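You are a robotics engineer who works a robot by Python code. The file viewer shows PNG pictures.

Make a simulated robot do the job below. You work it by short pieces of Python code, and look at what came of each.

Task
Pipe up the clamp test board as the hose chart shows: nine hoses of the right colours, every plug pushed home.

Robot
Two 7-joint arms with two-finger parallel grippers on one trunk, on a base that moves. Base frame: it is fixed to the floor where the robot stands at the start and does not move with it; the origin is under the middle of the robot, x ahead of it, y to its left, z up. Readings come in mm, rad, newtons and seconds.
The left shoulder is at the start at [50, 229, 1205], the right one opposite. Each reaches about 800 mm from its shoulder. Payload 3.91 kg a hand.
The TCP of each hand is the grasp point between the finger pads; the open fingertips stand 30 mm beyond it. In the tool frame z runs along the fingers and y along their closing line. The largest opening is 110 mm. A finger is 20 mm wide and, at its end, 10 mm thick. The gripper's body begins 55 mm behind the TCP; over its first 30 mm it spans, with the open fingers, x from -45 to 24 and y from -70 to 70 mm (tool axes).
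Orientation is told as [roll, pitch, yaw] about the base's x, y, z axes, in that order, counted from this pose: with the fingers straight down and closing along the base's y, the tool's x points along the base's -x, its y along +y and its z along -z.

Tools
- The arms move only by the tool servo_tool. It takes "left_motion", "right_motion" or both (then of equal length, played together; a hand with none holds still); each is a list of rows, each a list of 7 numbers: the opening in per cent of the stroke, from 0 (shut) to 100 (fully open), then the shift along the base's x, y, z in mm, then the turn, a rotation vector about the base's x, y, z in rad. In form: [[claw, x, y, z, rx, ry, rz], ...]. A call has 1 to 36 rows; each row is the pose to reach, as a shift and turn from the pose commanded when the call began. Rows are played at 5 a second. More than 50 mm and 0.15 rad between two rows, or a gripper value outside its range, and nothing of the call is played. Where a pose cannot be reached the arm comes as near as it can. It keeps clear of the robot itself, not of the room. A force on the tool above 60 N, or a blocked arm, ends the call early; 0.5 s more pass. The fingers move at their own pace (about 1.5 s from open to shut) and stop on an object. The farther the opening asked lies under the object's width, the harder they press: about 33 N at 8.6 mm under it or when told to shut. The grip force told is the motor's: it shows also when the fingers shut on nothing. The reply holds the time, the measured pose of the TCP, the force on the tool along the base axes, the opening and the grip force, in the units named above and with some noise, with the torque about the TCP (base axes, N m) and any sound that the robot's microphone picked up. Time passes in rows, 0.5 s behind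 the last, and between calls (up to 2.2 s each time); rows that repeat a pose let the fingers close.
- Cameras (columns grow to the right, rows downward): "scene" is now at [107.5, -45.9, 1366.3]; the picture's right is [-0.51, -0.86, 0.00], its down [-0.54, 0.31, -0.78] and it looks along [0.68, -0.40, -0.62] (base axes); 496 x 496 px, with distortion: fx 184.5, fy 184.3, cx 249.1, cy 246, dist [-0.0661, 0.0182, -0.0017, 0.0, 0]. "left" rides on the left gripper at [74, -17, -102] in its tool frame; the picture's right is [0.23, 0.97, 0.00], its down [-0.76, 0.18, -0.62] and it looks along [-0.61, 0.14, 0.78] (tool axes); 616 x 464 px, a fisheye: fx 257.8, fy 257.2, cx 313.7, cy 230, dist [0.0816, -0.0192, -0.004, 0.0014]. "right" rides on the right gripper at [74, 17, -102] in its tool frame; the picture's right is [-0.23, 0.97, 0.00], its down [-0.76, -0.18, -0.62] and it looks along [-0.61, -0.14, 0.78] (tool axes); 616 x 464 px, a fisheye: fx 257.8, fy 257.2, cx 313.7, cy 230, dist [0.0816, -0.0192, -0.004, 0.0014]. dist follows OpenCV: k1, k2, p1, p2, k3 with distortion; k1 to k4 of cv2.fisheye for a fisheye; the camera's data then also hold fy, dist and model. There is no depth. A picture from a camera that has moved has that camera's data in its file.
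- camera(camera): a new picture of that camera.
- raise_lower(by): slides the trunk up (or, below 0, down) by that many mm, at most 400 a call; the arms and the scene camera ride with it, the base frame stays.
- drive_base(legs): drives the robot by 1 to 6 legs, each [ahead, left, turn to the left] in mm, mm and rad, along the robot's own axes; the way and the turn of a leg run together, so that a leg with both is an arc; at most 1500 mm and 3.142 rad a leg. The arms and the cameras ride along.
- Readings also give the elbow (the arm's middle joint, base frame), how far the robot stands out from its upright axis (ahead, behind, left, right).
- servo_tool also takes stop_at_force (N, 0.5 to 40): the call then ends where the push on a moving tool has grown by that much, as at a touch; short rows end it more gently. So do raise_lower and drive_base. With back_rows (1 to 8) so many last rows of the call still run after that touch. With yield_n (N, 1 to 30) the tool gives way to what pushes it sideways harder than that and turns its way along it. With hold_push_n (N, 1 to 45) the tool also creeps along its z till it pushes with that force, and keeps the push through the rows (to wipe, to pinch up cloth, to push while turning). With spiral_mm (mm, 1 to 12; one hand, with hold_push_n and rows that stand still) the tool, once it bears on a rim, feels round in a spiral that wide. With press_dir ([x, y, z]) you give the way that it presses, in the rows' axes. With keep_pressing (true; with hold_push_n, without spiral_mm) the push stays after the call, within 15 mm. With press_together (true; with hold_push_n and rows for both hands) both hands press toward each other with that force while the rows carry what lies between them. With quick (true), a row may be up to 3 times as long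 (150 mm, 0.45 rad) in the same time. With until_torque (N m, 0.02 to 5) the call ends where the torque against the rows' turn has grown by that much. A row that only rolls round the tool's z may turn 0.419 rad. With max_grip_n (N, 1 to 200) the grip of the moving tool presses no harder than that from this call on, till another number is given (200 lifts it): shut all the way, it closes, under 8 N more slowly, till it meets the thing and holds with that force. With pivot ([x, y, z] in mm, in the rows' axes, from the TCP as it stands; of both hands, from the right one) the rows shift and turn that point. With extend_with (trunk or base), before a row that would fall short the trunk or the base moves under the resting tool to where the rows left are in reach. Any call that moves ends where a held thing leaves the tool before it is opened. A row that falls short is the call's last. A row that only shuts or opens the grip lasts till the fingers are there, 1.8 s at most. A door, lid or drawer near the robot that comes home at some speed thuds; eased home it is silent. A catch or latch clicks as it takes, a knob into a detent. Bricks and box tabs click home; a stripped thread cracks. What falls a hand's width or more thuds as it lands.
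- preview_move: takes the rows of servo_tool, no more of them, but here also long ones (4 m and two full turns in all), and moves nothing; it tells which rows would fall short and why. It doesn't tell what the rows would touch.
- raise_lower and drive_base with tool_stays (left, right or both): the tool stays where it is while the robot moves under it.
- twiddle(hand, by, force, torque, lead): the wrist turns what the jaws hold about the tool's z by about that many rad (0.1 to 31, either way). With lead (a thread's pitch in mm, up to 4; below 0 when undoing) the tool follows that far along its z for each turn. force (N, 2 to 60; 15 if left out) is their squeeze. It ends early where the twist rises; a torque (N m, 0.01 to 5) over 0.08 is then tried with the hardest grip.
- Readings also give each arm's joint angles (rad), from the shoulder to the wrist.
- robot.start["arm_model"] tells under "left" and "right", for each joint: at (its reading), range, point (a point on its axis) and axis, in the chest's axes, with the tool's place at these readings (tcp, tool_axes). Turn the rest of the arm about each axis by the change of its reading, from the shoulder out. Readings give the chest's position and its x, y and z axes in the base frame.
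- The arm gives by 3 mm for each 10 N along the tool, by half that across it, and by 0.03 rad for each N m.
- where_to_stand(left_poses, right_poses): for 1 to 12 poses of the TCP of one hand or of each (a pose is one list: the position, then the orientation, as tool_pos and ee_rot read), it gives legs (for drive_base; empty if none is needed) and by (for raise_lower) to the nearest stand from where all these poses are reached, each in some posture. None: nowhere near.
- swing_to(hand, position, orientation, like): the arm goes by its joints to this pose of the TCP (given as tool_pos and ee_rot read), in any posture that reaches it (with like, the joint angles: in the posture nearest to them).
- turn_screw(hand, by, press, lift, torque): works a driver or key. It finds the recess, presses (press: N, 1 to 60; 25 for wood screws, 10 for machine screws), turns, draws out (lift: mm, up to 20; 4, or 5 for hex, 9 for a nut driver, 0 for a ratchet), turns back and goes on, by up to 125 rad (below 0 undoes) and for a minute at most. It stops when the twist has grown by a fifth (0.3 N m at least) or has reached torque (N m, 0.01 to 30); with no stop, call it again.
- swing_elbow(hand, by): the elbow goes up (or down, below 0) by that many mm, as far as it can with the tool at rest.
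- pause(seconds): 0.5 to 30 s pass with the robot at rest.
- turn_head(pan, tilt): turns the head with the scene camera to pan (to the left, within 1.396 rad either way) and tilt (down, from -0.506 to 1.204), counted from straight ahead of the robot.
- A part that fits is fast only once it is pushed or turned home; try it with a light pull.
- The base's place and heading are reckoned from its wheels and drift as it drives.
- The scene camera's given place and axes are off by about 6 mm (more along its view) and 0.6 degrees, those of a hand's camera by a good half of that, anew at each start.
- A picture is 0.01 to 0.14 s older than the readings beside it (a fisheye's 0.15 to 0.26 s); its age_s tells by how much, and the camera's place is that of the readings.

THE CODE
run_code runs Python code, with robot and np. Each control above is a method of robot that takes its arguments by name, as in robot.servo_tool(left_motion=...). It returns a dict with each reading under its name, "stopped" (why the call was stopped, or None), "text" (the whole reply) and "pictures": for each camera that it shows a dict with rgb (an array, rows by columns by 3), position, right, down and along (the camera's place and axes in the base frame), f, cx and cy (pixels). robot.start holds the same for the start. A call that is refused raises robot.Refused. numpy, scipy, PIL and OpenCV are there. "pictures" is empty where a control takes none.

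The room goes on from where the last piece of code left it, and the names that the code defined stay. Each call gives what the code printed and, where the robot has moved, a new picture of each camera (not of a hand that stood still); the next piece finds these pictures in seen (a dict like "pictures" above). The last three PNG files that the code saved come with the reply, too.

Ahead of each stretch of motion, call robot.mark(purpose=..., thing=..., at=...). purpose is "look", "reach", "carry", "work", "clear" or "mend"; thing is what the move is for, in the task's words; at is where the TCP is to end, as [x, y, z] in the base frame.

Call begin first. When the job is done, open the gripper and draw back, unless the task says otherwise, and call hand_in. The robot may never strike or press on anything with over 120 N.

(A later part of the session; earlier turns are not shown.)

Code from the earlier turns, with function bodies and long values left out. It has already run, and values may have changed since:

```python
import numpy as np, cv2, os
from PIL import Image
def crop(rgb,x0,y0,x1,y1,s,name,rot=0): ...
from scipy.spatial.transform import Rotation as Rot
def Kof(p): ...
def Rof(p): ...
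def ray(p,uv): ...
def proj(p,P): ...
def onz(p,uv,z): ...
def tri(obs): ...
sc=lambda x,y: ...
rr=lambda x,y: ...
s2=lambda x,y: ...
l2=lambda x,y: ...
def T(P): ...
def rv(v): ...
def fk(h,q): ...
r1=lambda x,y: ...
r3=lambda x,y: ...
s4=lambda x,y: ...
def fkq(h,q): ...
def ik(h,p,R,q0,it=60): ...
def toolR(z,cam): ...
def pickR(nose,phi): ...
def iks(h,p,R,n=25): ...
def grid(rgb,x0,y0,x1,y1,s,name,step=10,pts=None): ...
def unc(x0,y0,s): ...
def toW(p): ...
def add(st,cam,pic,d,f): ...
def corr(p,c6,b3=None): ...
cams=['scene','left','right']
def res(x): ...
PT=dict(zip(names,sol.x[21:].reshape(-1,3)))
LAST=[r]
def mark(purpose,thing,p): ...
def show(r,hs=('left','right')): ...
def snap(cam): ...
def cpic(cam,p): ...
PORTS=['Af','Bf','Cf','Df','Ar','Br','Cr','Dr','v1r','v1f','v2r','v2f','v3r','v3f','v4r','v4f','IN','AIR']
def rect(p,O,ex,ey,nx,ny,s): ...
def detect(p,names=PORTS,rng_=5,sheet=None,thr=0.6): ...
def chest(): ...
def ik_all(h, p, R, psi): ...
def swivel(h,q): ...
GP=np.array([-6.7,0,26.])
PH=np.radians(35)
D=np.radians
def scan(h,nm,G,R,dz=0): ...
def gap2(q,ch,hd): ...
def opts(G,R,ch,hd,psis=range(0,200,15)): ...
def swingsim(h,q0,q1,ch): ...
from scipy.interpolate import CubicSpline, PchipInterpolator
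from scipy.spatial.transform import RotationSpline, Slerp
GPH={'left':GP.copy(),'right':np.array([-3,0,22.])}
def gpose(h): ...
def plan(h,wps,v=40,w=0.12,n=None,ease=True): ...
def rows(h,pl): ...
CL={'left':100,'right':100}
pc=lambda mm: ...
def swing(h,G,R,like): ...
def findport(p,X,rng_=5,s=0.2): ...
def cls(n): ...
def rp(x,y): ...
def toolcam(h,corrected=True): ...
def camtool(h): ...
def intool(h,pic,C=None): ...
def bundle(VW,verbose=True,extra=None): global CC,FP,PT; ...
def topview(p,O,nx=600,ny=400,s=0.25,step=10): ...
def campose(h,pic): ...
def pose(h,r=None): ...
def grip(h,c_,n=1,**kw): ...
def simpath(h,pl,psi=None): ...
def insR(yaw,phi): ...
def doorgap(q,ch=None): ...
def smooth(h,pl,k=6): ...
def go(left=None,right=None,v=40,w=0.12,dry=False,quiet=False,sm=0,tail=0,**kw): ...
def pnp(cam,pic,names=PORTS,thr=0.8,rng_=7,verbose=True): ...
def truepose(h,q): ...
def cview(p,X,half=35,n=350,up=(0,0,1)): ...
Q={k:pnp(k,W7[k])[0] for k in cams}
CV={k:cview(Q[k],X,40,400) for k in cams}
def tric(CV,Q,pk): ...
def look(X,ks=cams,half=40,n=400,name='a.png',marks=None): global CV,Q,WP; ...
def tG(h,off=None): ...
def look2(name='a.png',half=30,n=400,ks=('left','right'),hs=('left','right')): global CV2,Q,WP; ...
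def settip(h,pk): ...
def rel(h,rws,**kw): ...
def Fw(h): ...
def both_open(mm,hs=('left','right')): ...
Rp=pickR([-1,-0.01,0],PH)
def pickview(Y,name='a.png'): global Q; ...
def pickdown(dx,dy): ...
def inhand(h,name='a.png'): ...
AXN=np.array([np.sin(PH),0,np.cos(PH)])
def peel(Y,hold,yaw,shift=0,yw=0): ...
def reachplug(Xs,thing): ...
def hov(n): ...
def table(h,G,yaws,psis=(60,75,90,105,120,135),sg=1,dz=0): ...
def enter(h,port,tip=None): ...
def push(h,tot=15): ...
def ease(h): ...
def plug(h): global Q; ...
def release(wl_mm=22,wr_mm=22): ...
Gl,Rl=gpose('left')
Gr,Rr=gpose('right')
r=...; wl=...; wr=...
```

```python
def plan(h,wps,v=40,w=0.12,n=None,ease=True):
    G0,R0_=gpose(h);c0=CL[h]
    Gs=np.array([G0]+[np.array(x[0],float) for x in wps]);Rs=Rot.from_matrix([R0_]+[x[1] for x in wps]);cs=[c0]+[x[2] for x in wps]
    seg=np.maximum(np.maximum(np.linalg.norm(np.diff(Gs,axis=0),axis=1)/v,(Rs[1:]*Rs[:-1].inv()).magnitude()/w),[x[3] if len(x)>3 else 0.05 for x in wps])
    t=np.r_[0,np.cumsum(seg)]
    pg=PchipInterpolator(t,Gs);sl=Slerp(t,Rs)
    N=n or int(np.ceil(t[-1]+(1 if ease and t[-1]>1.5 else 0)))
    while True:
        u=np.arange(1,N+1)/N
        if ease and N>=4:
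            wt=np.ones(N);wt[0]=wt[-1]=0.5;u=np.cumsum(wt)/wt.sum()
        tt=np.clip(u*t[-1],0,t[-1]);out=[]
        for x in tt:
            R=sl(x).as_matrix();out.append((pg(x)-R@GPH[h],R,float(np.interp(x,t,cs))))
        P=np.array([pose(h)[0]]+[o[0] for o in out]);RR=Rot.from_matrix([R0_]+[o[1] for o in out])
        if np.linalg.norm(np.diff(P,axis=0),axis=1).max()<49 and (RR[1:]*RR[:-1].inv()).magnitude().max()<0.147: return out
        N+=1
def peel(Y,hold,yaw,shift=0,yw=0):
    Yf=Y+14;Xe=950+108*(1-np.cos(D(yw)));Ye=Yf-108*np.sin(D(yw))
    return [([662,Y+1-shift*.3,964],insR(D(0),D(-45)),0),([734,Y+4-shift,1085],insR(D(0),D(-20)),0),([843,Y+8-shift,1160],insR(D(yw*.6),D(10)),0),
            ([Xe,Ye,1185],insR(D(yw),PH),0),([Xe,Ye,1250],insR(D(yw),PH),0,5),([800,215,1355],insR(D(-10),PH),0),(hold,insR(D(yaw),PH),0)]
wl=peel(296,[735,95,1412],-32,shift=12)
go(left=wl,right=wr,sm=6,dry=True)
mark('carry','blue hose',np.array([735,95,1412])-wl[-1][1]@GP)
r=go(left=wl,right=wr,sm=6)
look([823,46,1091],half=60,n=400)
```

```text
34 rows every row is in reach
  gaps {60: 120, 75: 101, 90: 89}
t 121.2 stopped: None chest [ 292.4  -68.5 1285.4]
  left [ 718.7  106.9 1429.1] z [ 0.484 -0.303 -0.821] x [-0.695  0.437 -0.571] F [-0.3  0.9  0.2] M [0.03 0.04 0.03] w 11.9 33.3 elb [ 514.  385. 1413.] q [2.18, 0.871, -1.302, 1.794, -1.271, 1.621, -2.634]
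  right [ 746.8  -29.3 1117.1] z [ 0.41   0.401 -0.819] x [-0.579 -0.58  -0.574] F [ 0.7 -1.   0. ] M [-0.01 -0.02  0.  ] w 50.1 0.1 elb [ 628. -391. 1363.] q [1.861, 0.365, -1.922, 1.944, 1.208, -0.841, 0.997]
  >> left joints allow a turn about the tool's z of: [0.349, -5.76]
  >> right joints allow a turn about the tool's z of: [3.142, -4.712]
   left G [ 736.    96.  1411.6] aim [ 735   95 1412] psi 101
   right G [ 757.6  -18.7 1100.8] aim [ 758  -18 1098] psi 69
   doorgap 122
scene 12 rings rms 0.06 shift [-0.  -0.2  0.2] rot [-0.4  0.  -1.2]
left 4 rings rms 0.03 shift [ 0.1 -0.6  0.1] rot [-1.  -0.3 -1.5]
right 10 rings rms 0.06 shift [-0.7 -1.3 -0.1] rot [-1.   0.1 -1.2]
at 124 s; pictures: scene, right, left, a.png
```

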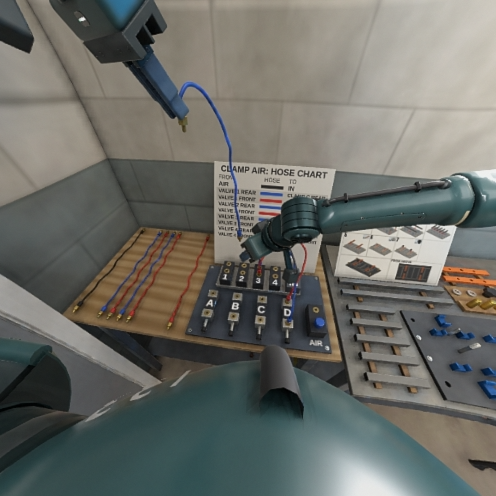

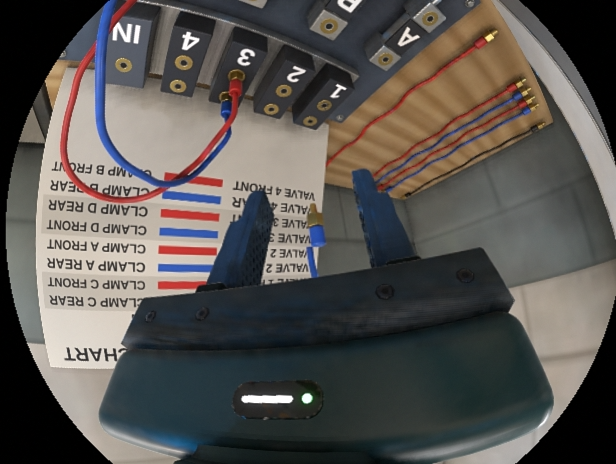

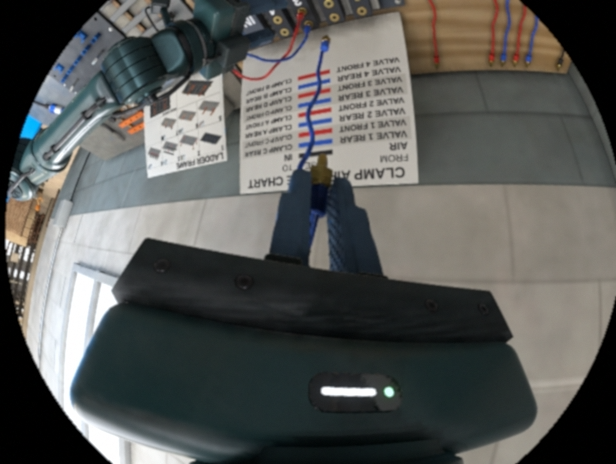

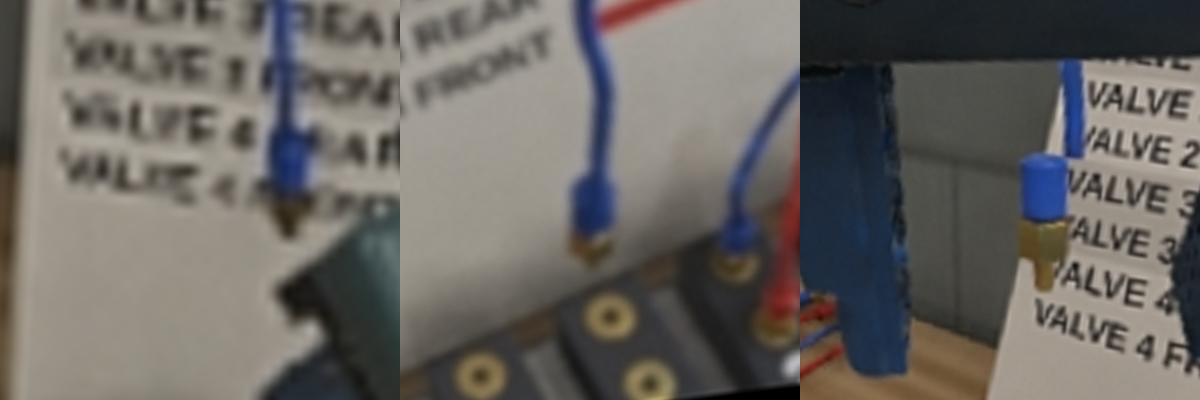

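```python
def sleeve(im,col,s):
    f=im.astype(np.float32)
    if col=='blue': m=((f[...,2]-f[...,0])>0.38*f[...,2])&((f[...,2]-f[...,1])>0.33*f[...,2])&(f[...,2]>35)
    elif col=='red': m=((f[...,0]-f[...,1])>0.45*f[...,0])&(f[...,0]>45)
    else: m=f.max(2)<55
    k=int(round(9/s))|1
    m=cv2.morphologyEx(m.astype(np.uint8),cv2.MORPH_OPEN,np.ones((k,k),np.uint8))
    n,lab,st,ce=cv2.connectedComponentsWithStats(m)
    c_=[(np.hypot(*(ce[i]-im.shape[0]/2)),i) for i in range(1,n) if 8<st[i,2]*s<20 and 10<st[i,3]*s<28]
    return ce[min(c_)[1]] if c_ else None
def findhang(X,col,ks=cams,half=50):
    global Q,CV,WP
    WP={k:snap(k) for k in ks};Q={k:pnp(k,WP[k],verbose=False)[0] for k in ks}
    CV={k:cview(Q[k],X,half,400) for k in ks};pk={};ims=[]
    for k in ks:
        c_=sleeve(CV[k][0],col,2*half/400);im=CV[k][0].copy()
        if c_ is not None: pk[k]=c_;cv2.drawMarker(im,(int(c_[0]),int(c_[1])),(0,255,0),cv2.MARKER_CROSS,7,1)
        ims.append(im)
    Image.fromarray(np.hstack(ims)).save('a.png')
    if len(pk)<2: print('found only',pk);return None
    Xs,e=tric(CV,Q,pk);print(list(pk),Xs.round(1),e);return Xs
r=robot.pause(seconds=3);LAST[0]=r;print(r['clock'])
Xs=findhang([828,42,1091],'blue')
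```

```text
126.7
['scene', 'left', 'right'] [ 823.4   37.7 1095.2] [array([0.1, 0. ]), array([ 0.3, -0.3]), array([-0.3,  0.5])]
at 127 s; pictures: scene, a.png
```

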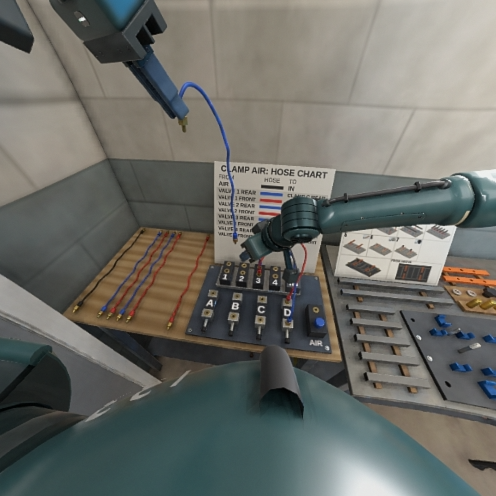

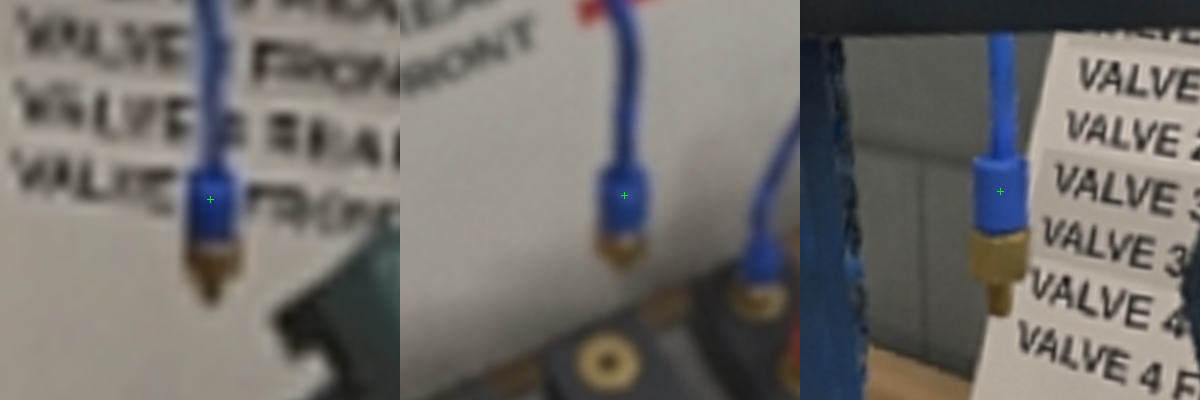

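```python
reachplug(Xs-[0,0,0.8],'blue hose')
```

```text
t 128.3 stopped: None chest [ 292.4  -68.6 1285.4]
  right [ 813.3   26.7 1111.4] z [ 0.405  0.404 -0.82 ] x [-0.583 -0.577 -0.572] F [1.2 0.4 0.6] M [-0.03 -0.01 -0.02] w 30.0 0.0 elb [ 646. -330. 1346.] q [1.785, 0.159, -1.892, 1.553, 1.372, -0.801, 0.768]
  >> right joints allow a turn about the tool's z of: [2.967, -3.665]
   right G [ 824.    37.3 1095. ] aim [ 824.1   39.  1094.3] psi 70
left 3 rings rms 0.06 shift [ 0.4 -1.  -0.5] rot [-0.8 -0.5 -1.1]
right 5 rings rms 0.04 shift [-1.7 -1.9 -0.1] rot [ 2.8  0.  -1.8]
true G [ 822.1   35.4 1094.5]
at 128 s; pictures: scene, right, a.png
```

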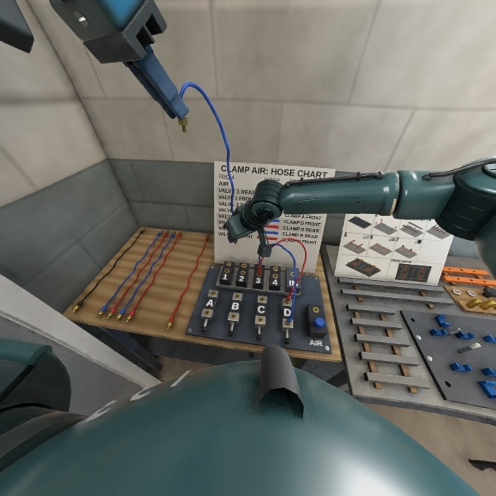

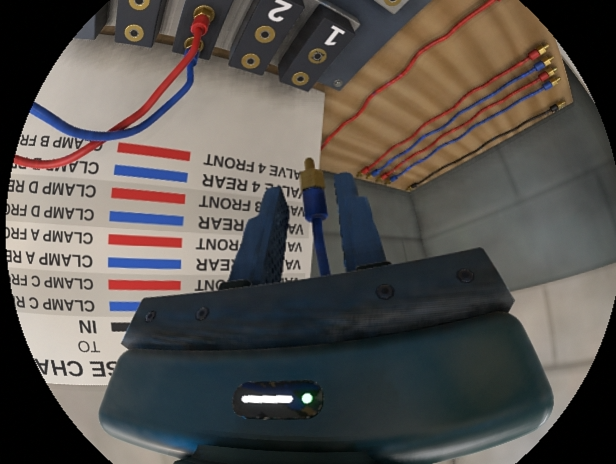

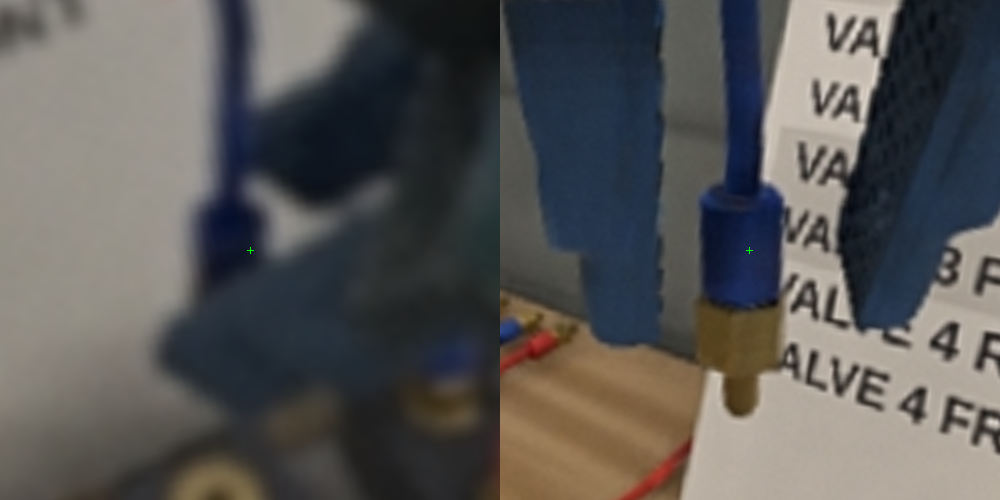

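```python
r=grip('right',0)
look(lambda:tG('right'),ks=['left','right'],half=40,n=560,marks=lambda:[tG('right'),tG('right',GPH['right']+33.5*AXN)])
```

```text
t 129.1 stopped: None chest [ 292.5  -68.5 1285.4]
  right [ 813.5   26.8 1111.5] z [ 0.405  0.404 -0.82 ] x [-0.583 -0.577 -0.572] F [-0.4  0.9 -0.3] M [-0.01 -0.02 -0.01] w 12.0 33.1 elb [ 646. -326. 1346.] q [1.785, 0.159, -1.892, 1.553, 1.372, -0.801, 0.768]
  >> right joints allow a turn about the tool's z of: [2.967, -3.665]
left 3 rings rms 0.05 shift [ 0.3 -0.9 -0.4] rot [-0.7 -0.2 -1.4]
right 5 rings rms 0.07 shift [-1.4 -1.7  0.7] rot [ 1.8  0.6 -2. ]
at 129 s; pictures: scene, right, a.png
```

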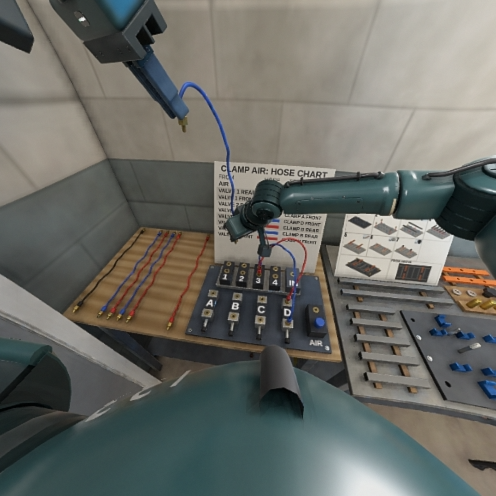

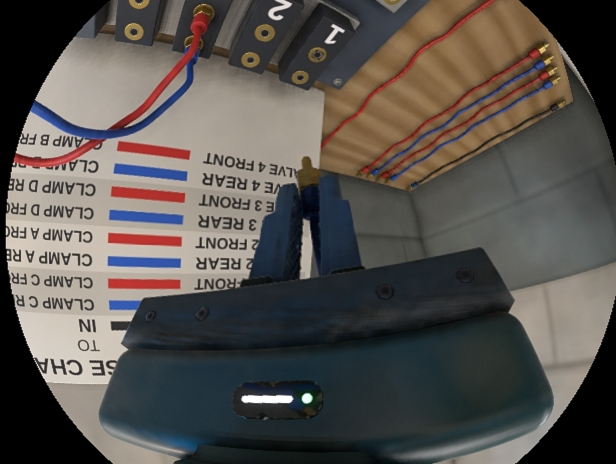

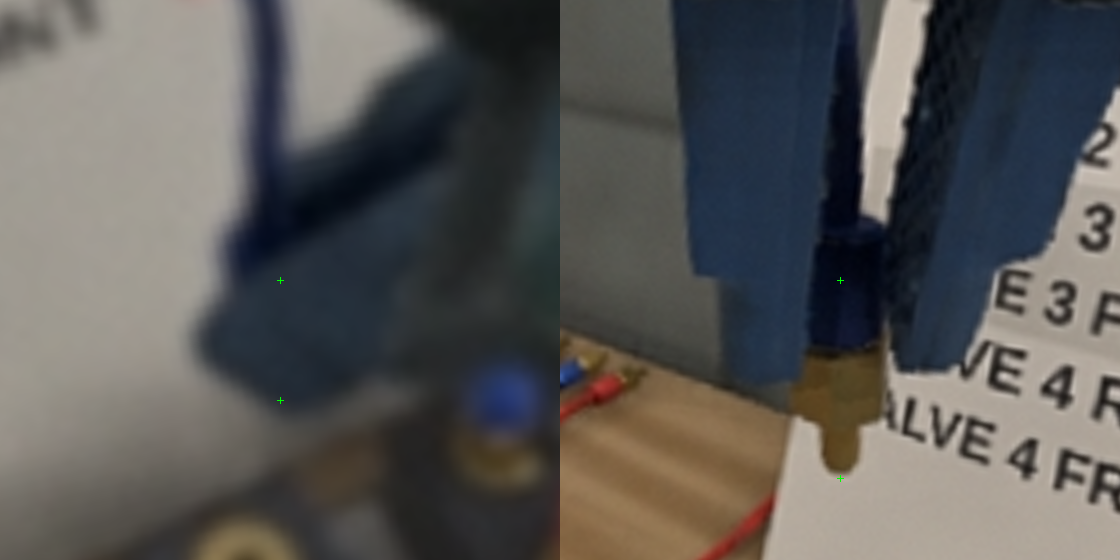

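```python
FWD=np.array([-np.cos(PH),0,np.sin(PH)])
def tipfrom(h,uv,f):
    t=intool(h,WP[h]);d=ray(t,uv);s=(f+(GPH[h]-t['position'])@FWD)/(d@FWD);X=t['position']+s*d
    print(h,'tip in tool',X.round(1),'along',round(float((X-GPH[h])@AXN),1));return X
NT={'left':GP+32*AXN,'right':tipfrom('right',CV['right'][1](280,473),2.0)}
job=dict(left='Ar',right='v2r')
def hovG(h,n,R,z=15): return PT[n]+[0,0,z]-R@(NT[h]-GPH[h])
Rr=insR(D(8),PH)
wr=[([850,35,1075],insR(D(15),PH),0),(hovG('right','v2r',Rr),Rr,0)]
wl=[([745,135,1250],insR(D(-25),PH),0),([725,155,1010],insR(D(-33),PH),0)]
go(left=wl,right=wr,v=35,dry=True)
```

```text
right tip in tool [14.8 -0.4 50.9] along 33.9
13 rows every row is in reach
  gaps {60: 80, 75: 25, 90: 3}
at 129 s; pictures: scene
```

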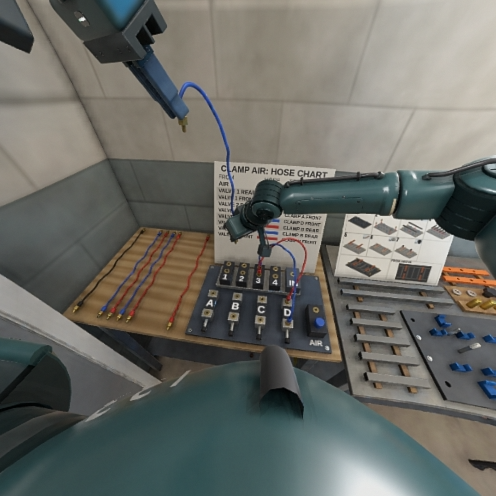

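```python
def gaps(G,yaw,phi=PH,psis=(45,60,75,90,105),ch=None):
    R=insR(D(yaw),phi);ch=chest() if ch is None else np.array(ch,float);o=[]
    for psi in psis:
        so=ik_all('left',np.array(G)-R@GP-ch,R,D(psi));o.append('%4d'%doorgap(so[0],ch) if so else '   -')
    return ' '.join(o)
for n in ('Ar','Af','v2r','v2f','v1r','v1f','Br','Bf'):
    for yaw in (15,0,-20,-35,-65):
        print(n,'%4d'%yaw,gaps(PT[n]+[0,0,25],yaw),' | +100',gaps(PT[n]+[0,0,125],yaw),' | +250',gaps(PT[n]+[0,0,275],yaw))
```

```text
Ar   15    -  214  175  152  125  | +100  235  190  157  140  133  | +250  201  164  143  139  152
Ar    0    -  176  141  112   88  | +100    -  156  125  107   93  | +250  181  140  116  110  122
Ar  -20    -  134  100   66   55  | +100  164  121   90   59   51  | +250  165  121   92   77   75
Ar  -35    -  115   75   46   46  | +100  146  105   67   36   34  | +250  160  117   88   59   51
Ar  -65    -  106   68   46   48  | +100  134   98   60   34   35  | +250  151  113   86   57   45
Af   15    -  226  179  146  109  | +100  248  199  161  139  122  | +250  193  157  138  137    -
Af    0    -  180  137   96   65  | +100    -    -    -    -    -  | +250    -    -    -    -    -
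Af  -20    -  123   76   36   43  | +100    -    -    -    -    -  | +250    -    -    -    -    -
Af  -35    -   92   40   19   54  | +100  132   89   40    5   29  | +250  164  117   88   44   16
Af  -65    -   68   22   18   53  | +100  115   82   31    8   31  | +250  158  114   85   44    4
v2r   15  292  276  262  251  247  | +100  289  270  254  244  244  | +250  289  267  255  249  252
v2r    0  281  260  242  229  222  | +100  278  254  233  222  221  | +250  266  238  223  223  231
v2r  -20  264  238  216  200  194  | +100  257  223  199  187  190  | +250  239  208  190  187  199
v2r  -35  252  224  199  185  181  | +100  240  205  182  171  175  | +250  227  194  175  171  182
v2r  -65  244  219  199  189  188  | +100  232  201  181  172  177  | +250  224  195  177  172  181
v2f   15  291  274  257  244  236  | +100  288  267  248  238  236  | +250  282  256  243  242  246
v2f    0  280  257  236  220  210  | +100  277  249  224  211  211  | +250  256  226  211  211  224
v2f  -20  261  232  203  186  177  | +100  249  212  186  174  176  | +250  229  195  176  174  186
v2f  -35  247  212  183  169  160  | +100  230  192  167  155  160  | +250  215  181  160  156  167
v2f  -65  234  200  176  166  162  | +100  216  182  160  151  157  | +250  210  177  157  151  160
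v1r   15  271  247  227  213  205  | +100  268  236  212  201  203  | +250  249  219  203  201  212
v1r    0  256  227  199  184  178  | +100  243  207  182  171  174  | +250  227  193  174  171  182
v1r  -20  231  194  168  156  148  | +100  213  176  152  142  148  | +250  205  170  148  142  152
v1r  -35  214  179  155  147  137  | +100  198  163  140  132  135  | +250  195  161  139  132  140
v1r  -65  210  181  163  156  154  | +100  196  165  146  139  146  | +250  196  165  146  139  146
v1f   15  269  242  218  199  190  | +100  263  226  201  188  189  | +250  239  207  189  188  201
v1f    0  253  217  186  169  159  | +100  235  196  170  157  161  | +250  217  182  161  157  170
v1f  -20  221  181  153  139  126  | +100  203  163  138  128  127  | +250  194  158  135  128  138
v1f  -35  202  163  139  124  113  | +100  187  149  125  116  112  | +250  184  147  124  117  125
v1f  -65  193  160  140  131  124  | +100  180  146  126  119  119  | +250  183  149  127  119  126
Br   15  295  274  252  232  215  | +100  290  266  242  227  219  | +250  266  238  226  228    -
Br    0  283  255  228  202  180  | +100  278  244  212  193  188  | +250  239  206  190  191  207
Br  -20  259  221  183  160  134  | +100  241  197  165  148  142  | +250  207  170  149  146  160
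Br  -35    -  190  155  132  110  | +100  213  169  138  125  115  | +250  191  152  129  123  135
Br  -65    -  162  135  113   99  | +100  187  146  120  106   98  | +250  179  140  116  108  117
Bf   15  304  286  263  239  215  | +100  299  278  254  237  225  | +250  267  243  235  240    -
Bf    0  294  268  239  209  177  | +100  288  259  228  203  191  | +250  236  207  196  202    -
Bf  -20    -  232  187  155  119  | +100  255  206  169  146  132  | +250  198  163  145  145  163
Bf  -35    -  191  149  114   84  | +100    -  167  132  112   93  | +250  181  140  118  114  128
Bf  -65    -  145  113   78   62  | +100  174  130  101   71   61  | +250  169  124   96   87   88
at 129 s; pictures: none, as the robot has not moved
```

```python
wl=[([735,120,1190],insR(D(8),PH),0)]
go(left=wl,right=wr,v=35,dry=True)
mark('carry','blue hose to valve 2 rear',wr[-1][0]-Rr@GPH['right'])
r=go(left=wl,right=wr,v=35,tail=1)
look2(n=500,hs=('right',))
```

```text
9 rows every row is in reach
  gaps {60: 137, 75: 110, 90: 103}
t 131.4 stopped: None chest [ 293.6  -67.9 1284. ]
  left [ 712.3  118.7 1209.1] z [ 0.571  0.08  -0.817] x [-0.809 -0.112 -0.577] F [-0.  -0.1 -0.6] M [0.02 0.02 0.01] w 11.9 32.6 elb [ 533.  395. 1359.] q [1.958, 0.92, -1.669, 2.325, -1.871, 1.543, -1.602]
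  right [855.7  17.3 974.6] z [ 0.572  0.081 -0.816] x [-0.808 -0.116 -0.578] F [ 0.1 -0.4 -1.2] M [ 0.    0.   -0.01] w 12.0 32.8 elb [ 647. -249. 1268.] q [1.555, -0.099, -2.093, 1.218, 1.035, -0.927, 1.534]
  >> left joints allow a turn about the tool's z of: [1.396, -4.712]
  >> right joints allow a turn about the tool's z of: [2.443, -4.712]
   left G [ 732.5  121.5 1191.7] aim [ 735  120 1190] psi 83
   right G [870.8  19.5 958.4] aim [867.6  18.  961.3] psi 65
   doorgap 111
left 7 rings rms 0.06 shift [ 0.9 -2.2 -0. ] rot [-0.2 -1.7 -0.7]
right 6 rings rms 0.08 shift [-0.5 -3.   1.1] rot [-1.7 -0.3  0.8]
right tip [872.6  16.4 925.8] port [869.6  17.9 912.3]
at 131 s; pictures: scene, right, left, a.png
```

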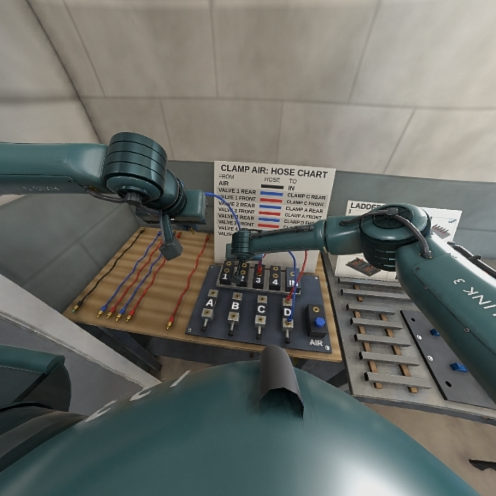

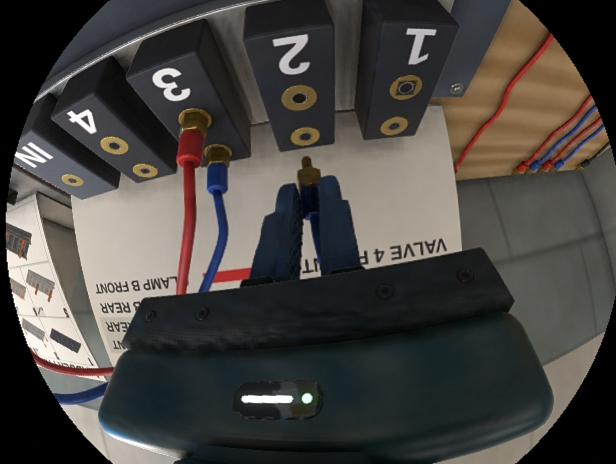

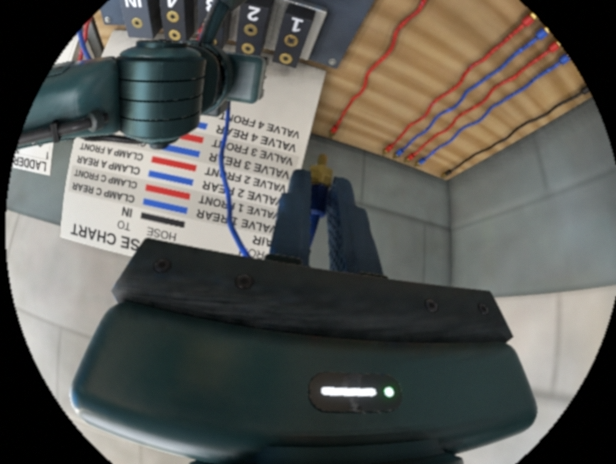

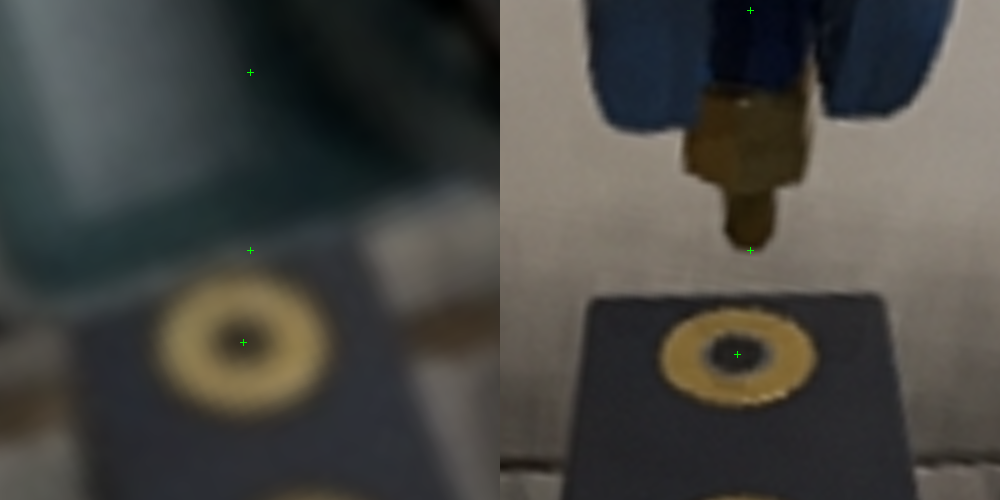

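```python
FULL=['v3f','Dr','v3r','Df']
def freeports(): return [n for n in PORTS if n not in FULL]
def plug(h):
    global Q
    Q[h]=pnp(h,snap(h),freeports())[0]
    ok=enter(h,job[h])
    if not ok:
        Q[h]=pnp(h,snap(h),[n for n in freeports() if n!=job[h]])[0];d=PT[job[h]]-tG(h,NT[h]);print('  tip off by',(-d).round(1))
        if d[2]>4.5: ok=True      # already at the seal
        elif np.hypot(d[0],d[1])>0.6 and np.hypot(d[0],d[1])<4:
            dn=6-d[2]
            r=rel(h,[(0,[d[0]*1.1,d[1]*1.1,-0.3]),(0,[d[0]*1.1,d[1]*1.1,-dn/2]),(0,[d[0]*1.1,d[1]*1.1,-dn])],stop_at_force=7)
            ok=r['stopped'] is None and Fw(h)[2]<4
    if ok and push(h):
        ease(h);FULL.append(job[h]);return True
    return False
print(plug('right'))
look2(n=500,hs=('right',),ks=('right',))
```

```text
right 6 rings rms 0.08 shift [-0.5 -3.   1.1] rot [-1.7 -0.3  0.8]
right t 133.0 G [865.5  20.6 942.5] F [ 0.  -2.7  2.9] w 12.0 | None []
depth by reading 2.4
right 5 rings rms 0.07 shift [ 1.6 -2.9  0.1] rot [-0.1  1.3 -0.4]
  tip off by [-0.2 -0.  -3.6]
False
right 6 rings rms 0.19 shift [ 1.5 -3.  -0. ] rot [-1.   1.6  0. ]
right tip [869.5  17.8 908.8] port [869.6  17.9 912.3]
at 133 s; pictures: scene, right, a.png
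```

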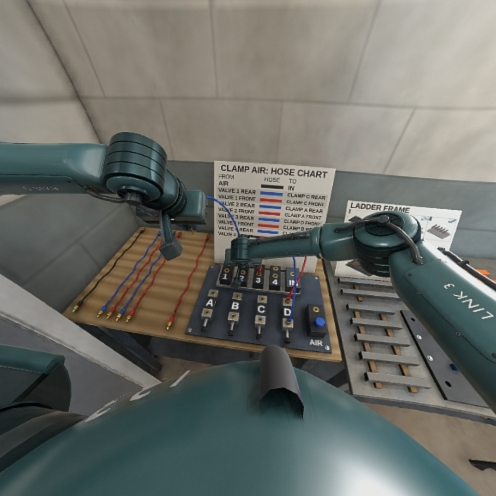

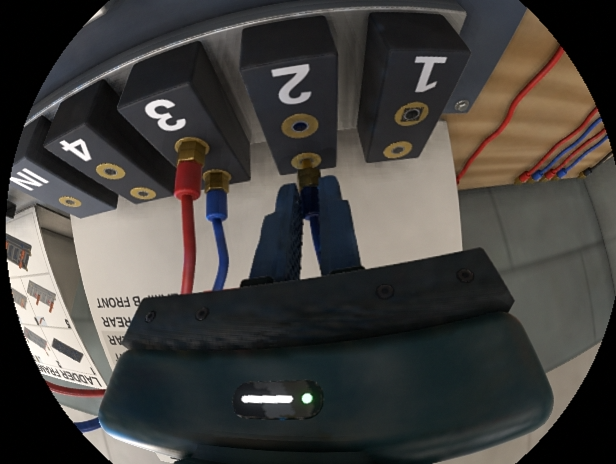

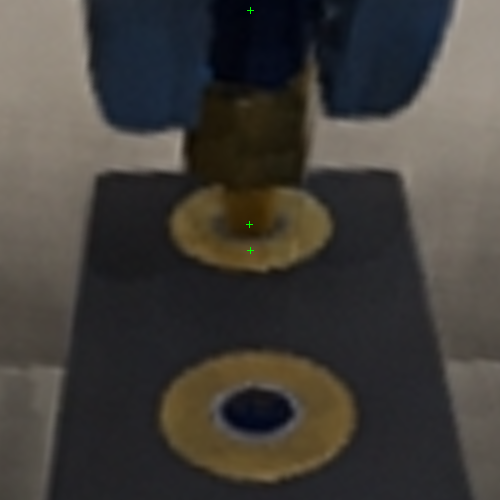

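```python
def push(h,tot=15):
    f=Fw(h);side=np.clip(f[:2]*0.35,-1.5,1.5)
    r=rel(h,[(0,[side[0],side[1],-z]) for z in np.linspace(0,tot,7)[1:]],stop_at_force=28)
    return 'snap' in r['text']
def plug(h):
    global Q
    Q[h]=pnp(h,snap(h),freeports())[0]
    ok=enter(h,job[h])
    if not ok:
        Q[h]=pnp(h,snap(h),[n for n in freeports() if n!=job[h]])[0];d=PT[job[h]]-tG(h,NT[h]);print('  tip off by',(-d).round(1));lat=np.hypot(d[0],d[1])
        if d[2]>4.5 or (d[2]>3 and lat<0.8): ok=True
        elif lat<4:
            dn=6-d[2]
            r=rel(h,[(0,[d[0]*1.1,d[1]*1.1,-0.3]),(0,[d[0]*1.1,d[1]*1.1,-dn/2]),(0,[d[0]*1.1,d[1]*1.1,-dn])],stop_at_force=7)
            ok=r['stopped'] is None and Fw(h)[2]<4
    if ok and push(h):
        ease(h);FULL.append(job[h]);return True
    return False
if push('right'):
    ease('right');FULL.append('v2r')
    mark('clear','blue hose',[650,-110,1110])
    r=grip('right',pc(22))
    Gr,Rr=gpose('right');Gl,Rl=gpose('left');Rl2=insR(D(10),PH)
    wr=[(Gr-Rr[:,2]*45,Rr,pc(22)),([750,-25,1030],insR(D(15),PH),pc(35)),([650,-105,1105],insR(D(35),D(25)),pc(50)),([645,-125,1105],insR(D(38),D(25)),pc(50),5)]
    wl=[(Gl+[0,0,-25],Rl,0,5),(hovG('left','Ar',Rl2),Rl2,0)]
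    go(left=wl,right=wr,v=35,dry=True)
look2(n=500,hs=('right',),ks=('right',))
```

```text
right t 134.6 G [867.1  19.9 933.6] F [-1.1 -1.7 17.1] w 12.0 | None ['heard: snap']
right t 135.2 G [866.4  20.4 933.2] F [ 6.   0.1 -0.5] w 12.0 | None []
t 137.3 stopped: None chest [ 292.2  -68.4 1285.4]
  right [852.9  19.4 955.3] z [ 0.573  0.082 -0.815] x [-0.807 -0.115 -0.579] F [ 0.1  0.1 -0.8] M [ 0.01 -0.01  0.01] w 22.2 0.0 elb [ 646. -243. 1254.] q [1.506, -0.117, -2.11, 1.183, 0.995, -0.909, 1.555]
  >> right joints allow a turn about the tool's z of: [2.443, -4.712]
15 rows every row is in reach
  gaps {60: 140, 75: 117, 90: 112}
right 5 rings rms 0.07 shift [-0.8 -3.6 -2.4] rot [1.1 0.7 0.7]
right tip [869.3  18.1 902.6] port [869.6  17.9 912.3]
at 137 s; pictures: scene, right, a.png
```

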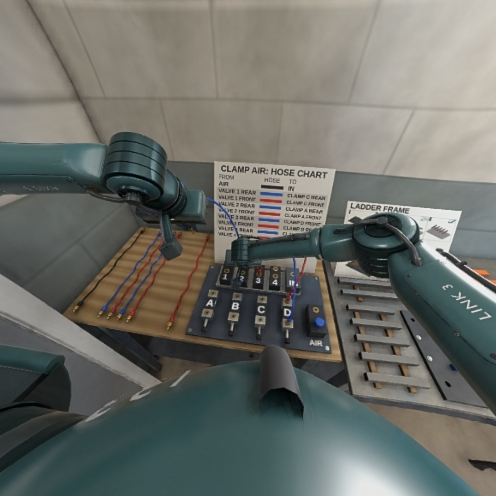

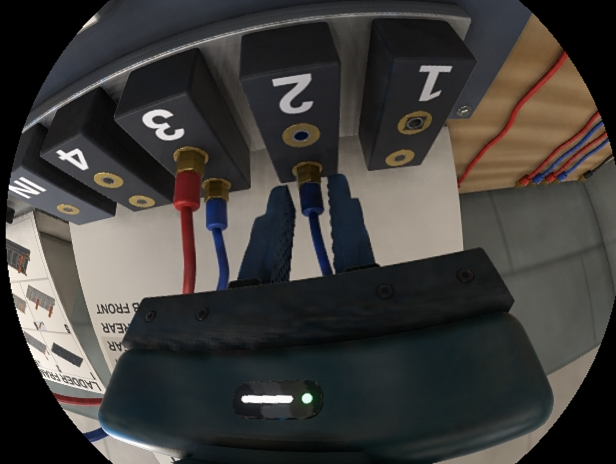

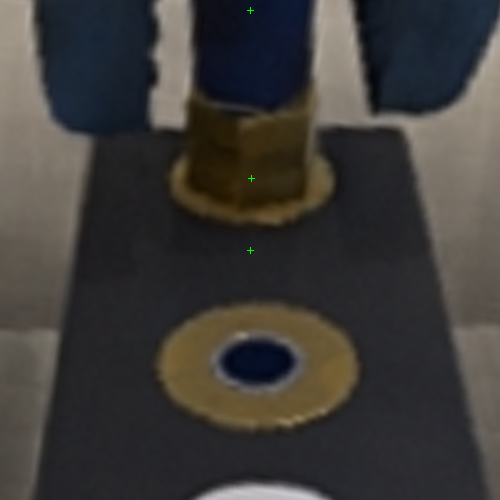

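```python
mark('carry','blue hose to clamp A rear',wl[-1][0]-Rl2@GP)
r=go(left=wl,right=wr,v=35,tail=1)
look2(n=500,hs=('left',))
```

```text
t 141.3 stopped: None chest [ 292.4  -68.4 1285.4]
  left [720.4 103.2 956.3] z [ 0.566  0.102 -0.818] x [-0.804 -0.151 -0.575] F [-0.1  0.1 -0.3] M [-0.02  0.06  0.04] w 11.9 33.0 elb [ 579.  359. 1236.] q [1.398, 0.742, -2.028, 2.135, -2.646, 1.314, -1.234]
  right [ 633.8 -132.  1124.4] z [ 0.33   0.256 -0.908] x [-0.718 -0.557 -0.418] F [-0.7  0.3  1. ] M [-0.03  0.    0.03] w 49.5 0.1 elb [ 571. -464. 1406.] q [2.08, 0.618, -2.016, 2.417, 1.321, -0.988, 1.216]
  >> left joints allow a turn about the tool's z of: [2.094, -4.712]
  >> right joints allow a turn about the tool's z of: [1.92, -4.538]
   left G [740.5 106.8 938.9] aim [741.5 105.7 943.1] psi 79
   right G [ 643.2 -124.7 1105.6] aim [ 645 -125 1105] psi 66
   doorgap 151
left 7 rings rms 0.09 shift [ 0.5  0.1 -0.5] rot [-1.7 -2.7 -1.8]
right 11 rings rms 0.05 shift [-1.8 -2.   1.3] rot [-0.5  0.9 -1.3]
left tip [741.3 106.4 906.7] port [741.5 105.7 896.1]
at 141 s; pictures: scene, right, left, a.png
```

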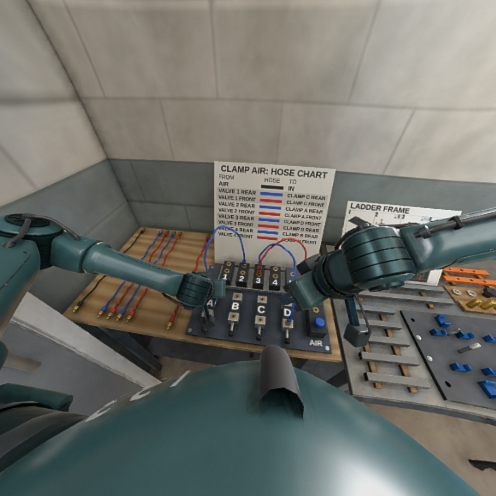

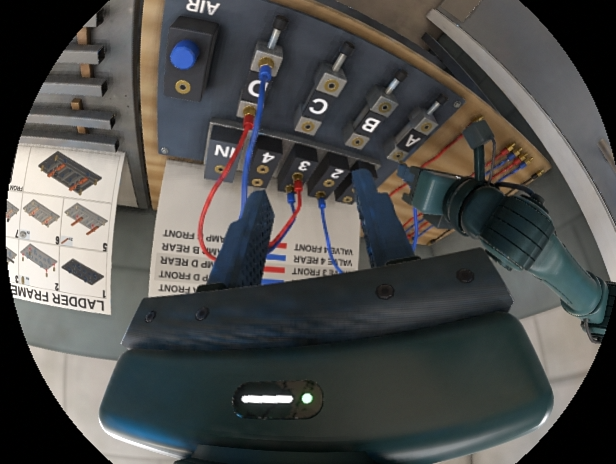

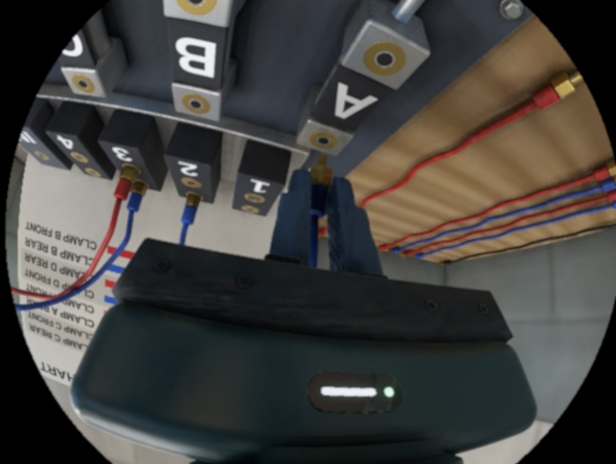

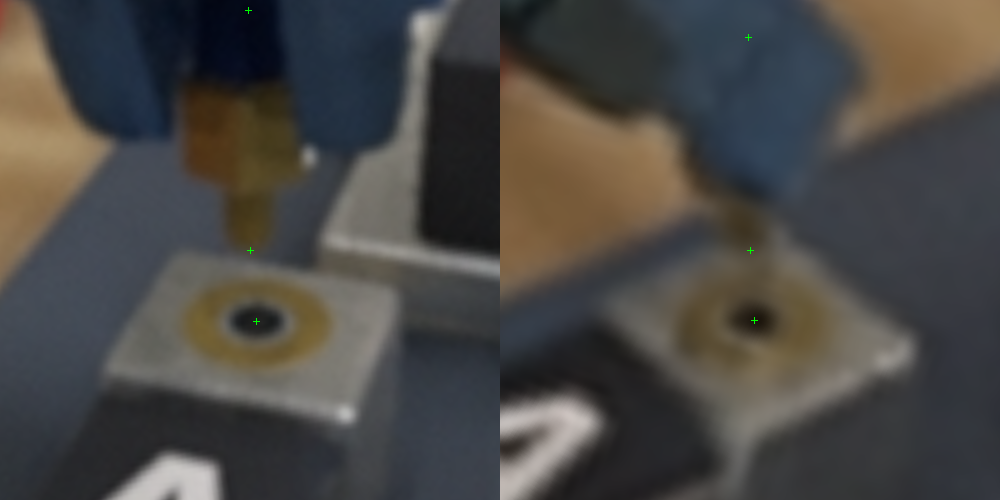

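```python
ok=plug('left');print(ok)
if ok:
    mark('clear','blue hose',[715,100,985]);r=grip('left',pc(22))
    Gl,Rl=gpose('left')
    wl=[(Gl-Rl[:,2]*42,Rl,pc(22)),([665,110,990],insR(D(15),D(5)),pc(22)),([648,165,980],insR(D(0),D(-30)),pc(22)),([643,222,915],Rp,pc(22)),([640,225,878],Rp,pc(22))]
    go(left=wl,dry=True)
look2(n=500,hs=('left',))
```

```text
left 7 rings rms 0.07 shift [ 0.5  0.1 -0.5] rot [-1.6 -2.5 -1.8]
left t 142.9 G [741.8 105.  926.2] F [-0.4  0.9  0.4] w 11.9 | None []
depth by reading 2.1
left t 144.5 G [741.3 107.1 915.6] F [-2.5  4.5 14.3] w 12.0 | None ['heard: snap']
left t 145.3 G [741.9 107.6 917.3] F [ -0.2   1.7 -10.2] w 11.9 | None []
True
t 147.3 stopped: None chest [ 293.2  -67.9 1285. ]
  left [721.3 103.8 940. ] z [ 0.564  0.102 -0.819] x [-0.805 -0.15  -0.573] F [-0.1 -0.5 -1. ] M [ 0.01 -0.01  0.01] w 22.1 0.1 elb [ 579.  355. 1225.] q [1.361, 0.726, -2.035, 2.094, -2.677, 1.297, -1.223]
  >> left joints allow a turn about the tool's z of: [2.094, -4.712]
17 rows every row is in reach
  gaps {60: 150, 75: 125, 90: 115}
left 4 rings rms 0.21 shift [ 1.1 -2.  -0.6] rot [1.  1.6 3.1]
right 10 rings rms 0.08 shift [ 0.  -0.7 -0.4] rot [ 0.7  0.7 -1. ]
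left tip [742.2 105.7 889.8] port [741.5 105.7 896.1]
at 147 s; pictures: scene, left, a.png
```

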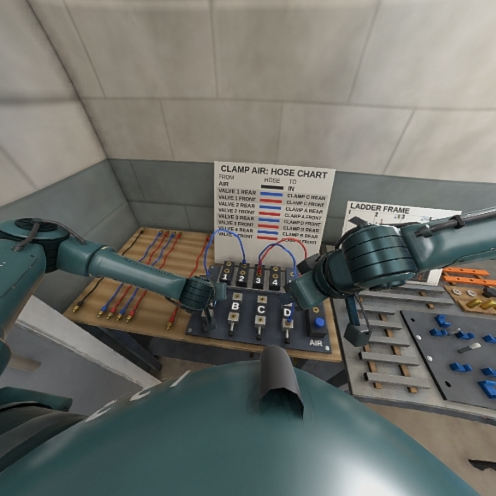

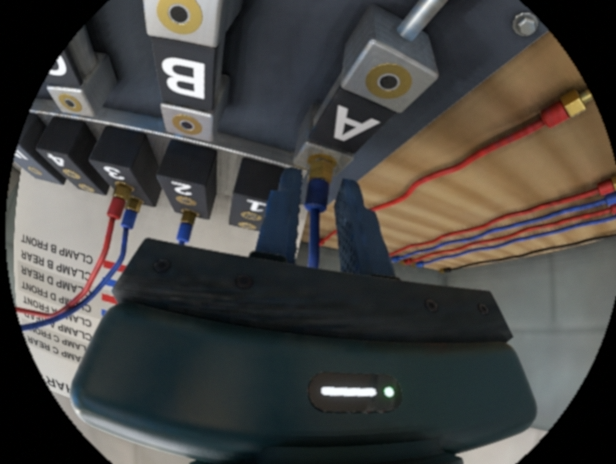

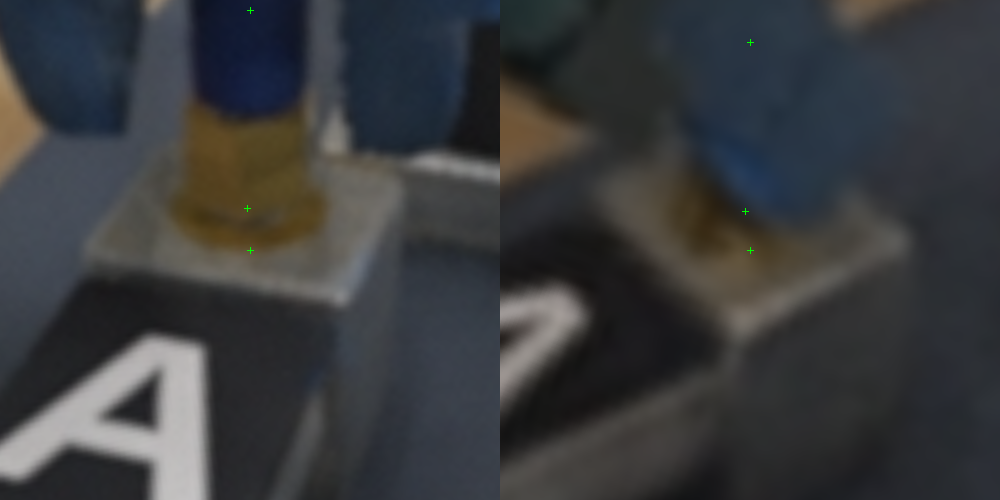

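```python
def seatview(q,n,half=24,N=330):
    X=PT[n]+[0,0,13];im,back,fwd=cview(q,X,half,N);im=np.clip(im.astype(np.float32)*min(2.5,110/max(20,np.median(im))),0,255).astype(np.uint8).copy()
    for z,rad,col in ((0,10,(0,255,0)),(12,6.5,(0,255,0)),(30,6.5,(0,255,0))):
        for a_ in np.linspace(0,2*np.pi,24,endpoint=False):
            cv2.circle(im,tuple(int(round(v)) for v in fwd(PT[n]+[rad*np.cos(a_),rad*np.sin(a_),z])),1,col,-1)
    cv2.putText(im,n,(3,14),0,.55,(255,255,0),1);return im
ql=pnp('left',snap('left'),freeports())[0];qr=pnp('right',snap('right'),freeports())[0]
Image.fromarray(np.vstack([np.hstack([seatview(ql,n) for n in ('Ar','v2r','v3f','v3r')]),np.hstack([seatview(qr,n) for n in ('Df','Dr','v3f','v2r')])])).save('a.png')
```

```text
left 4 rings rms 0.22 shift [ 1.1 -1.9 -0.6] rot [1.2 0.7 2.8]
right 10 rings rms 0.08 shift [ 0.1 -0.9 -0.4] rot [ 0.7  1.1 -0.9]
at 147 s; pictures: a.png
```

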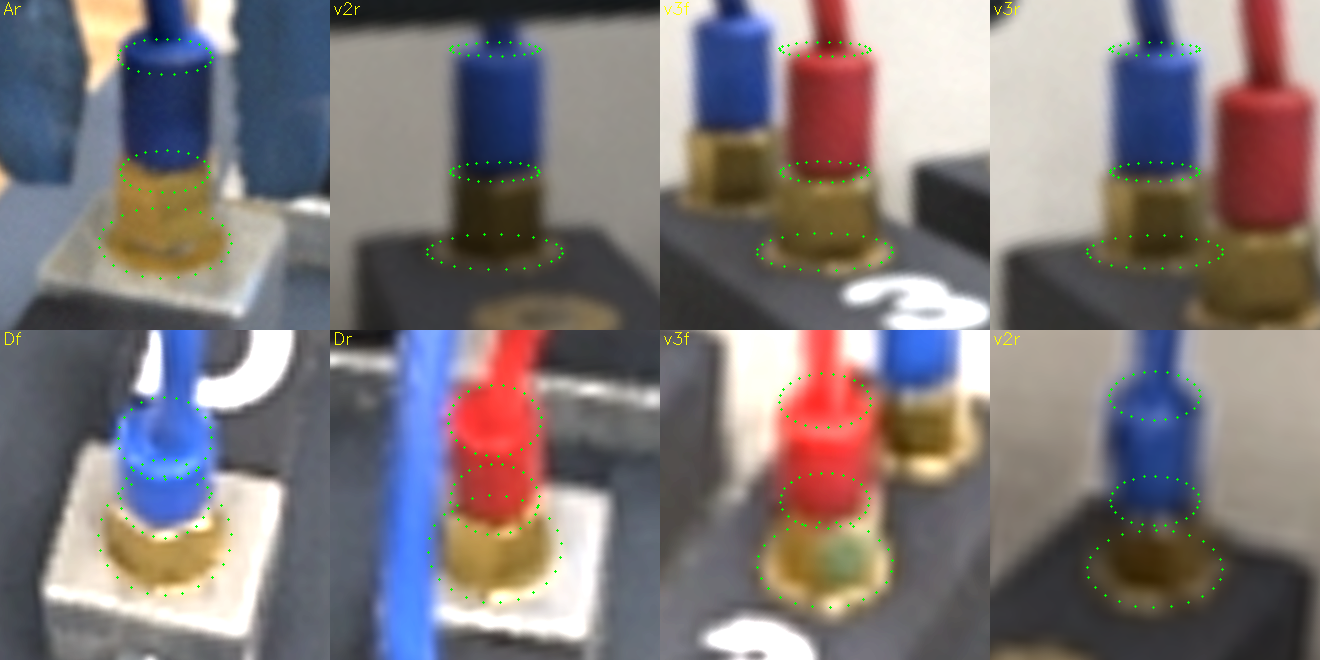

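```python
def ease(h):
    up=max(0,Fw(h)[2]-1)/2.3
    return rel(h,[(0,[0,0,up])])
mark('mend','plug in clamp A rear',pose('left')[0]-[0,0,6])
r=rel('left',[(pc(22),[-0.3,0,-3])])
r=grip('left',0)
print(push('left',tot=11.5));ease('left')
r=grip('left',pc(22))
ql=pnp('left',snap('left'),freeports())[0]
Image.fromarray(np.hstack([seatview(ql,n) for n in ('Ar','v2r','v3f','v3r')])).save('a.png')
```

```text
left t 148.4 G [741.3 105.1 917.3] F [ 0.2 -0.2  0. ] w 22.1 | None []
t 149.0 stopped: None chest [ 293.2  -67.9 1285. ]
  left [721.2 101.6 934.8] z [ 0.565  0.103 -0.819] x [-0.805 -0.149 -0.574] F [-0.8  0.4  0.6] M [ 0.02  0.03 -0.04] w 12.1 32.9 elb [ 581.  350. 1224.] q [1.347, 0.717, -2.039, 2.086, -2.69, 1.295, -1.216]
  >> left joints allow a turn about the tool's z of: [2.094, -4.712]
left t 150.8 G [741.7 105.2 913. ] F [-3.6  5.7 19.3] w 12.2 | None []
False
left t 151.2 G [739.6 106.9 914.1] F [-0.3  2.3  2.3] w 12.1 | None []
t 152.0 stopped: None chest [ 292.3  -67.6 1284.7]
  left [720.2 100.  930.1] z [ 0.561  0.101 -0.822] x [-0.809 -0.143 -0.57 ] F [0.5 0.3 1. ] M [ 0.01 -0.    0.01] w 21.9 0.0 elb [ 581.  352. 1220.] q [1.34, 0.712, -2.04, 2.073, -2.691, 1.286, -1.222]
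  >> left joints allow a turn about the tool's z of: [2.094, -4.538]
left 4 rings rms 0.14 shift [1.3 0.1 0.5] rot [-0.3 -0.4 -0.4]
at 152 s; pictures: scene, left, a.png
```

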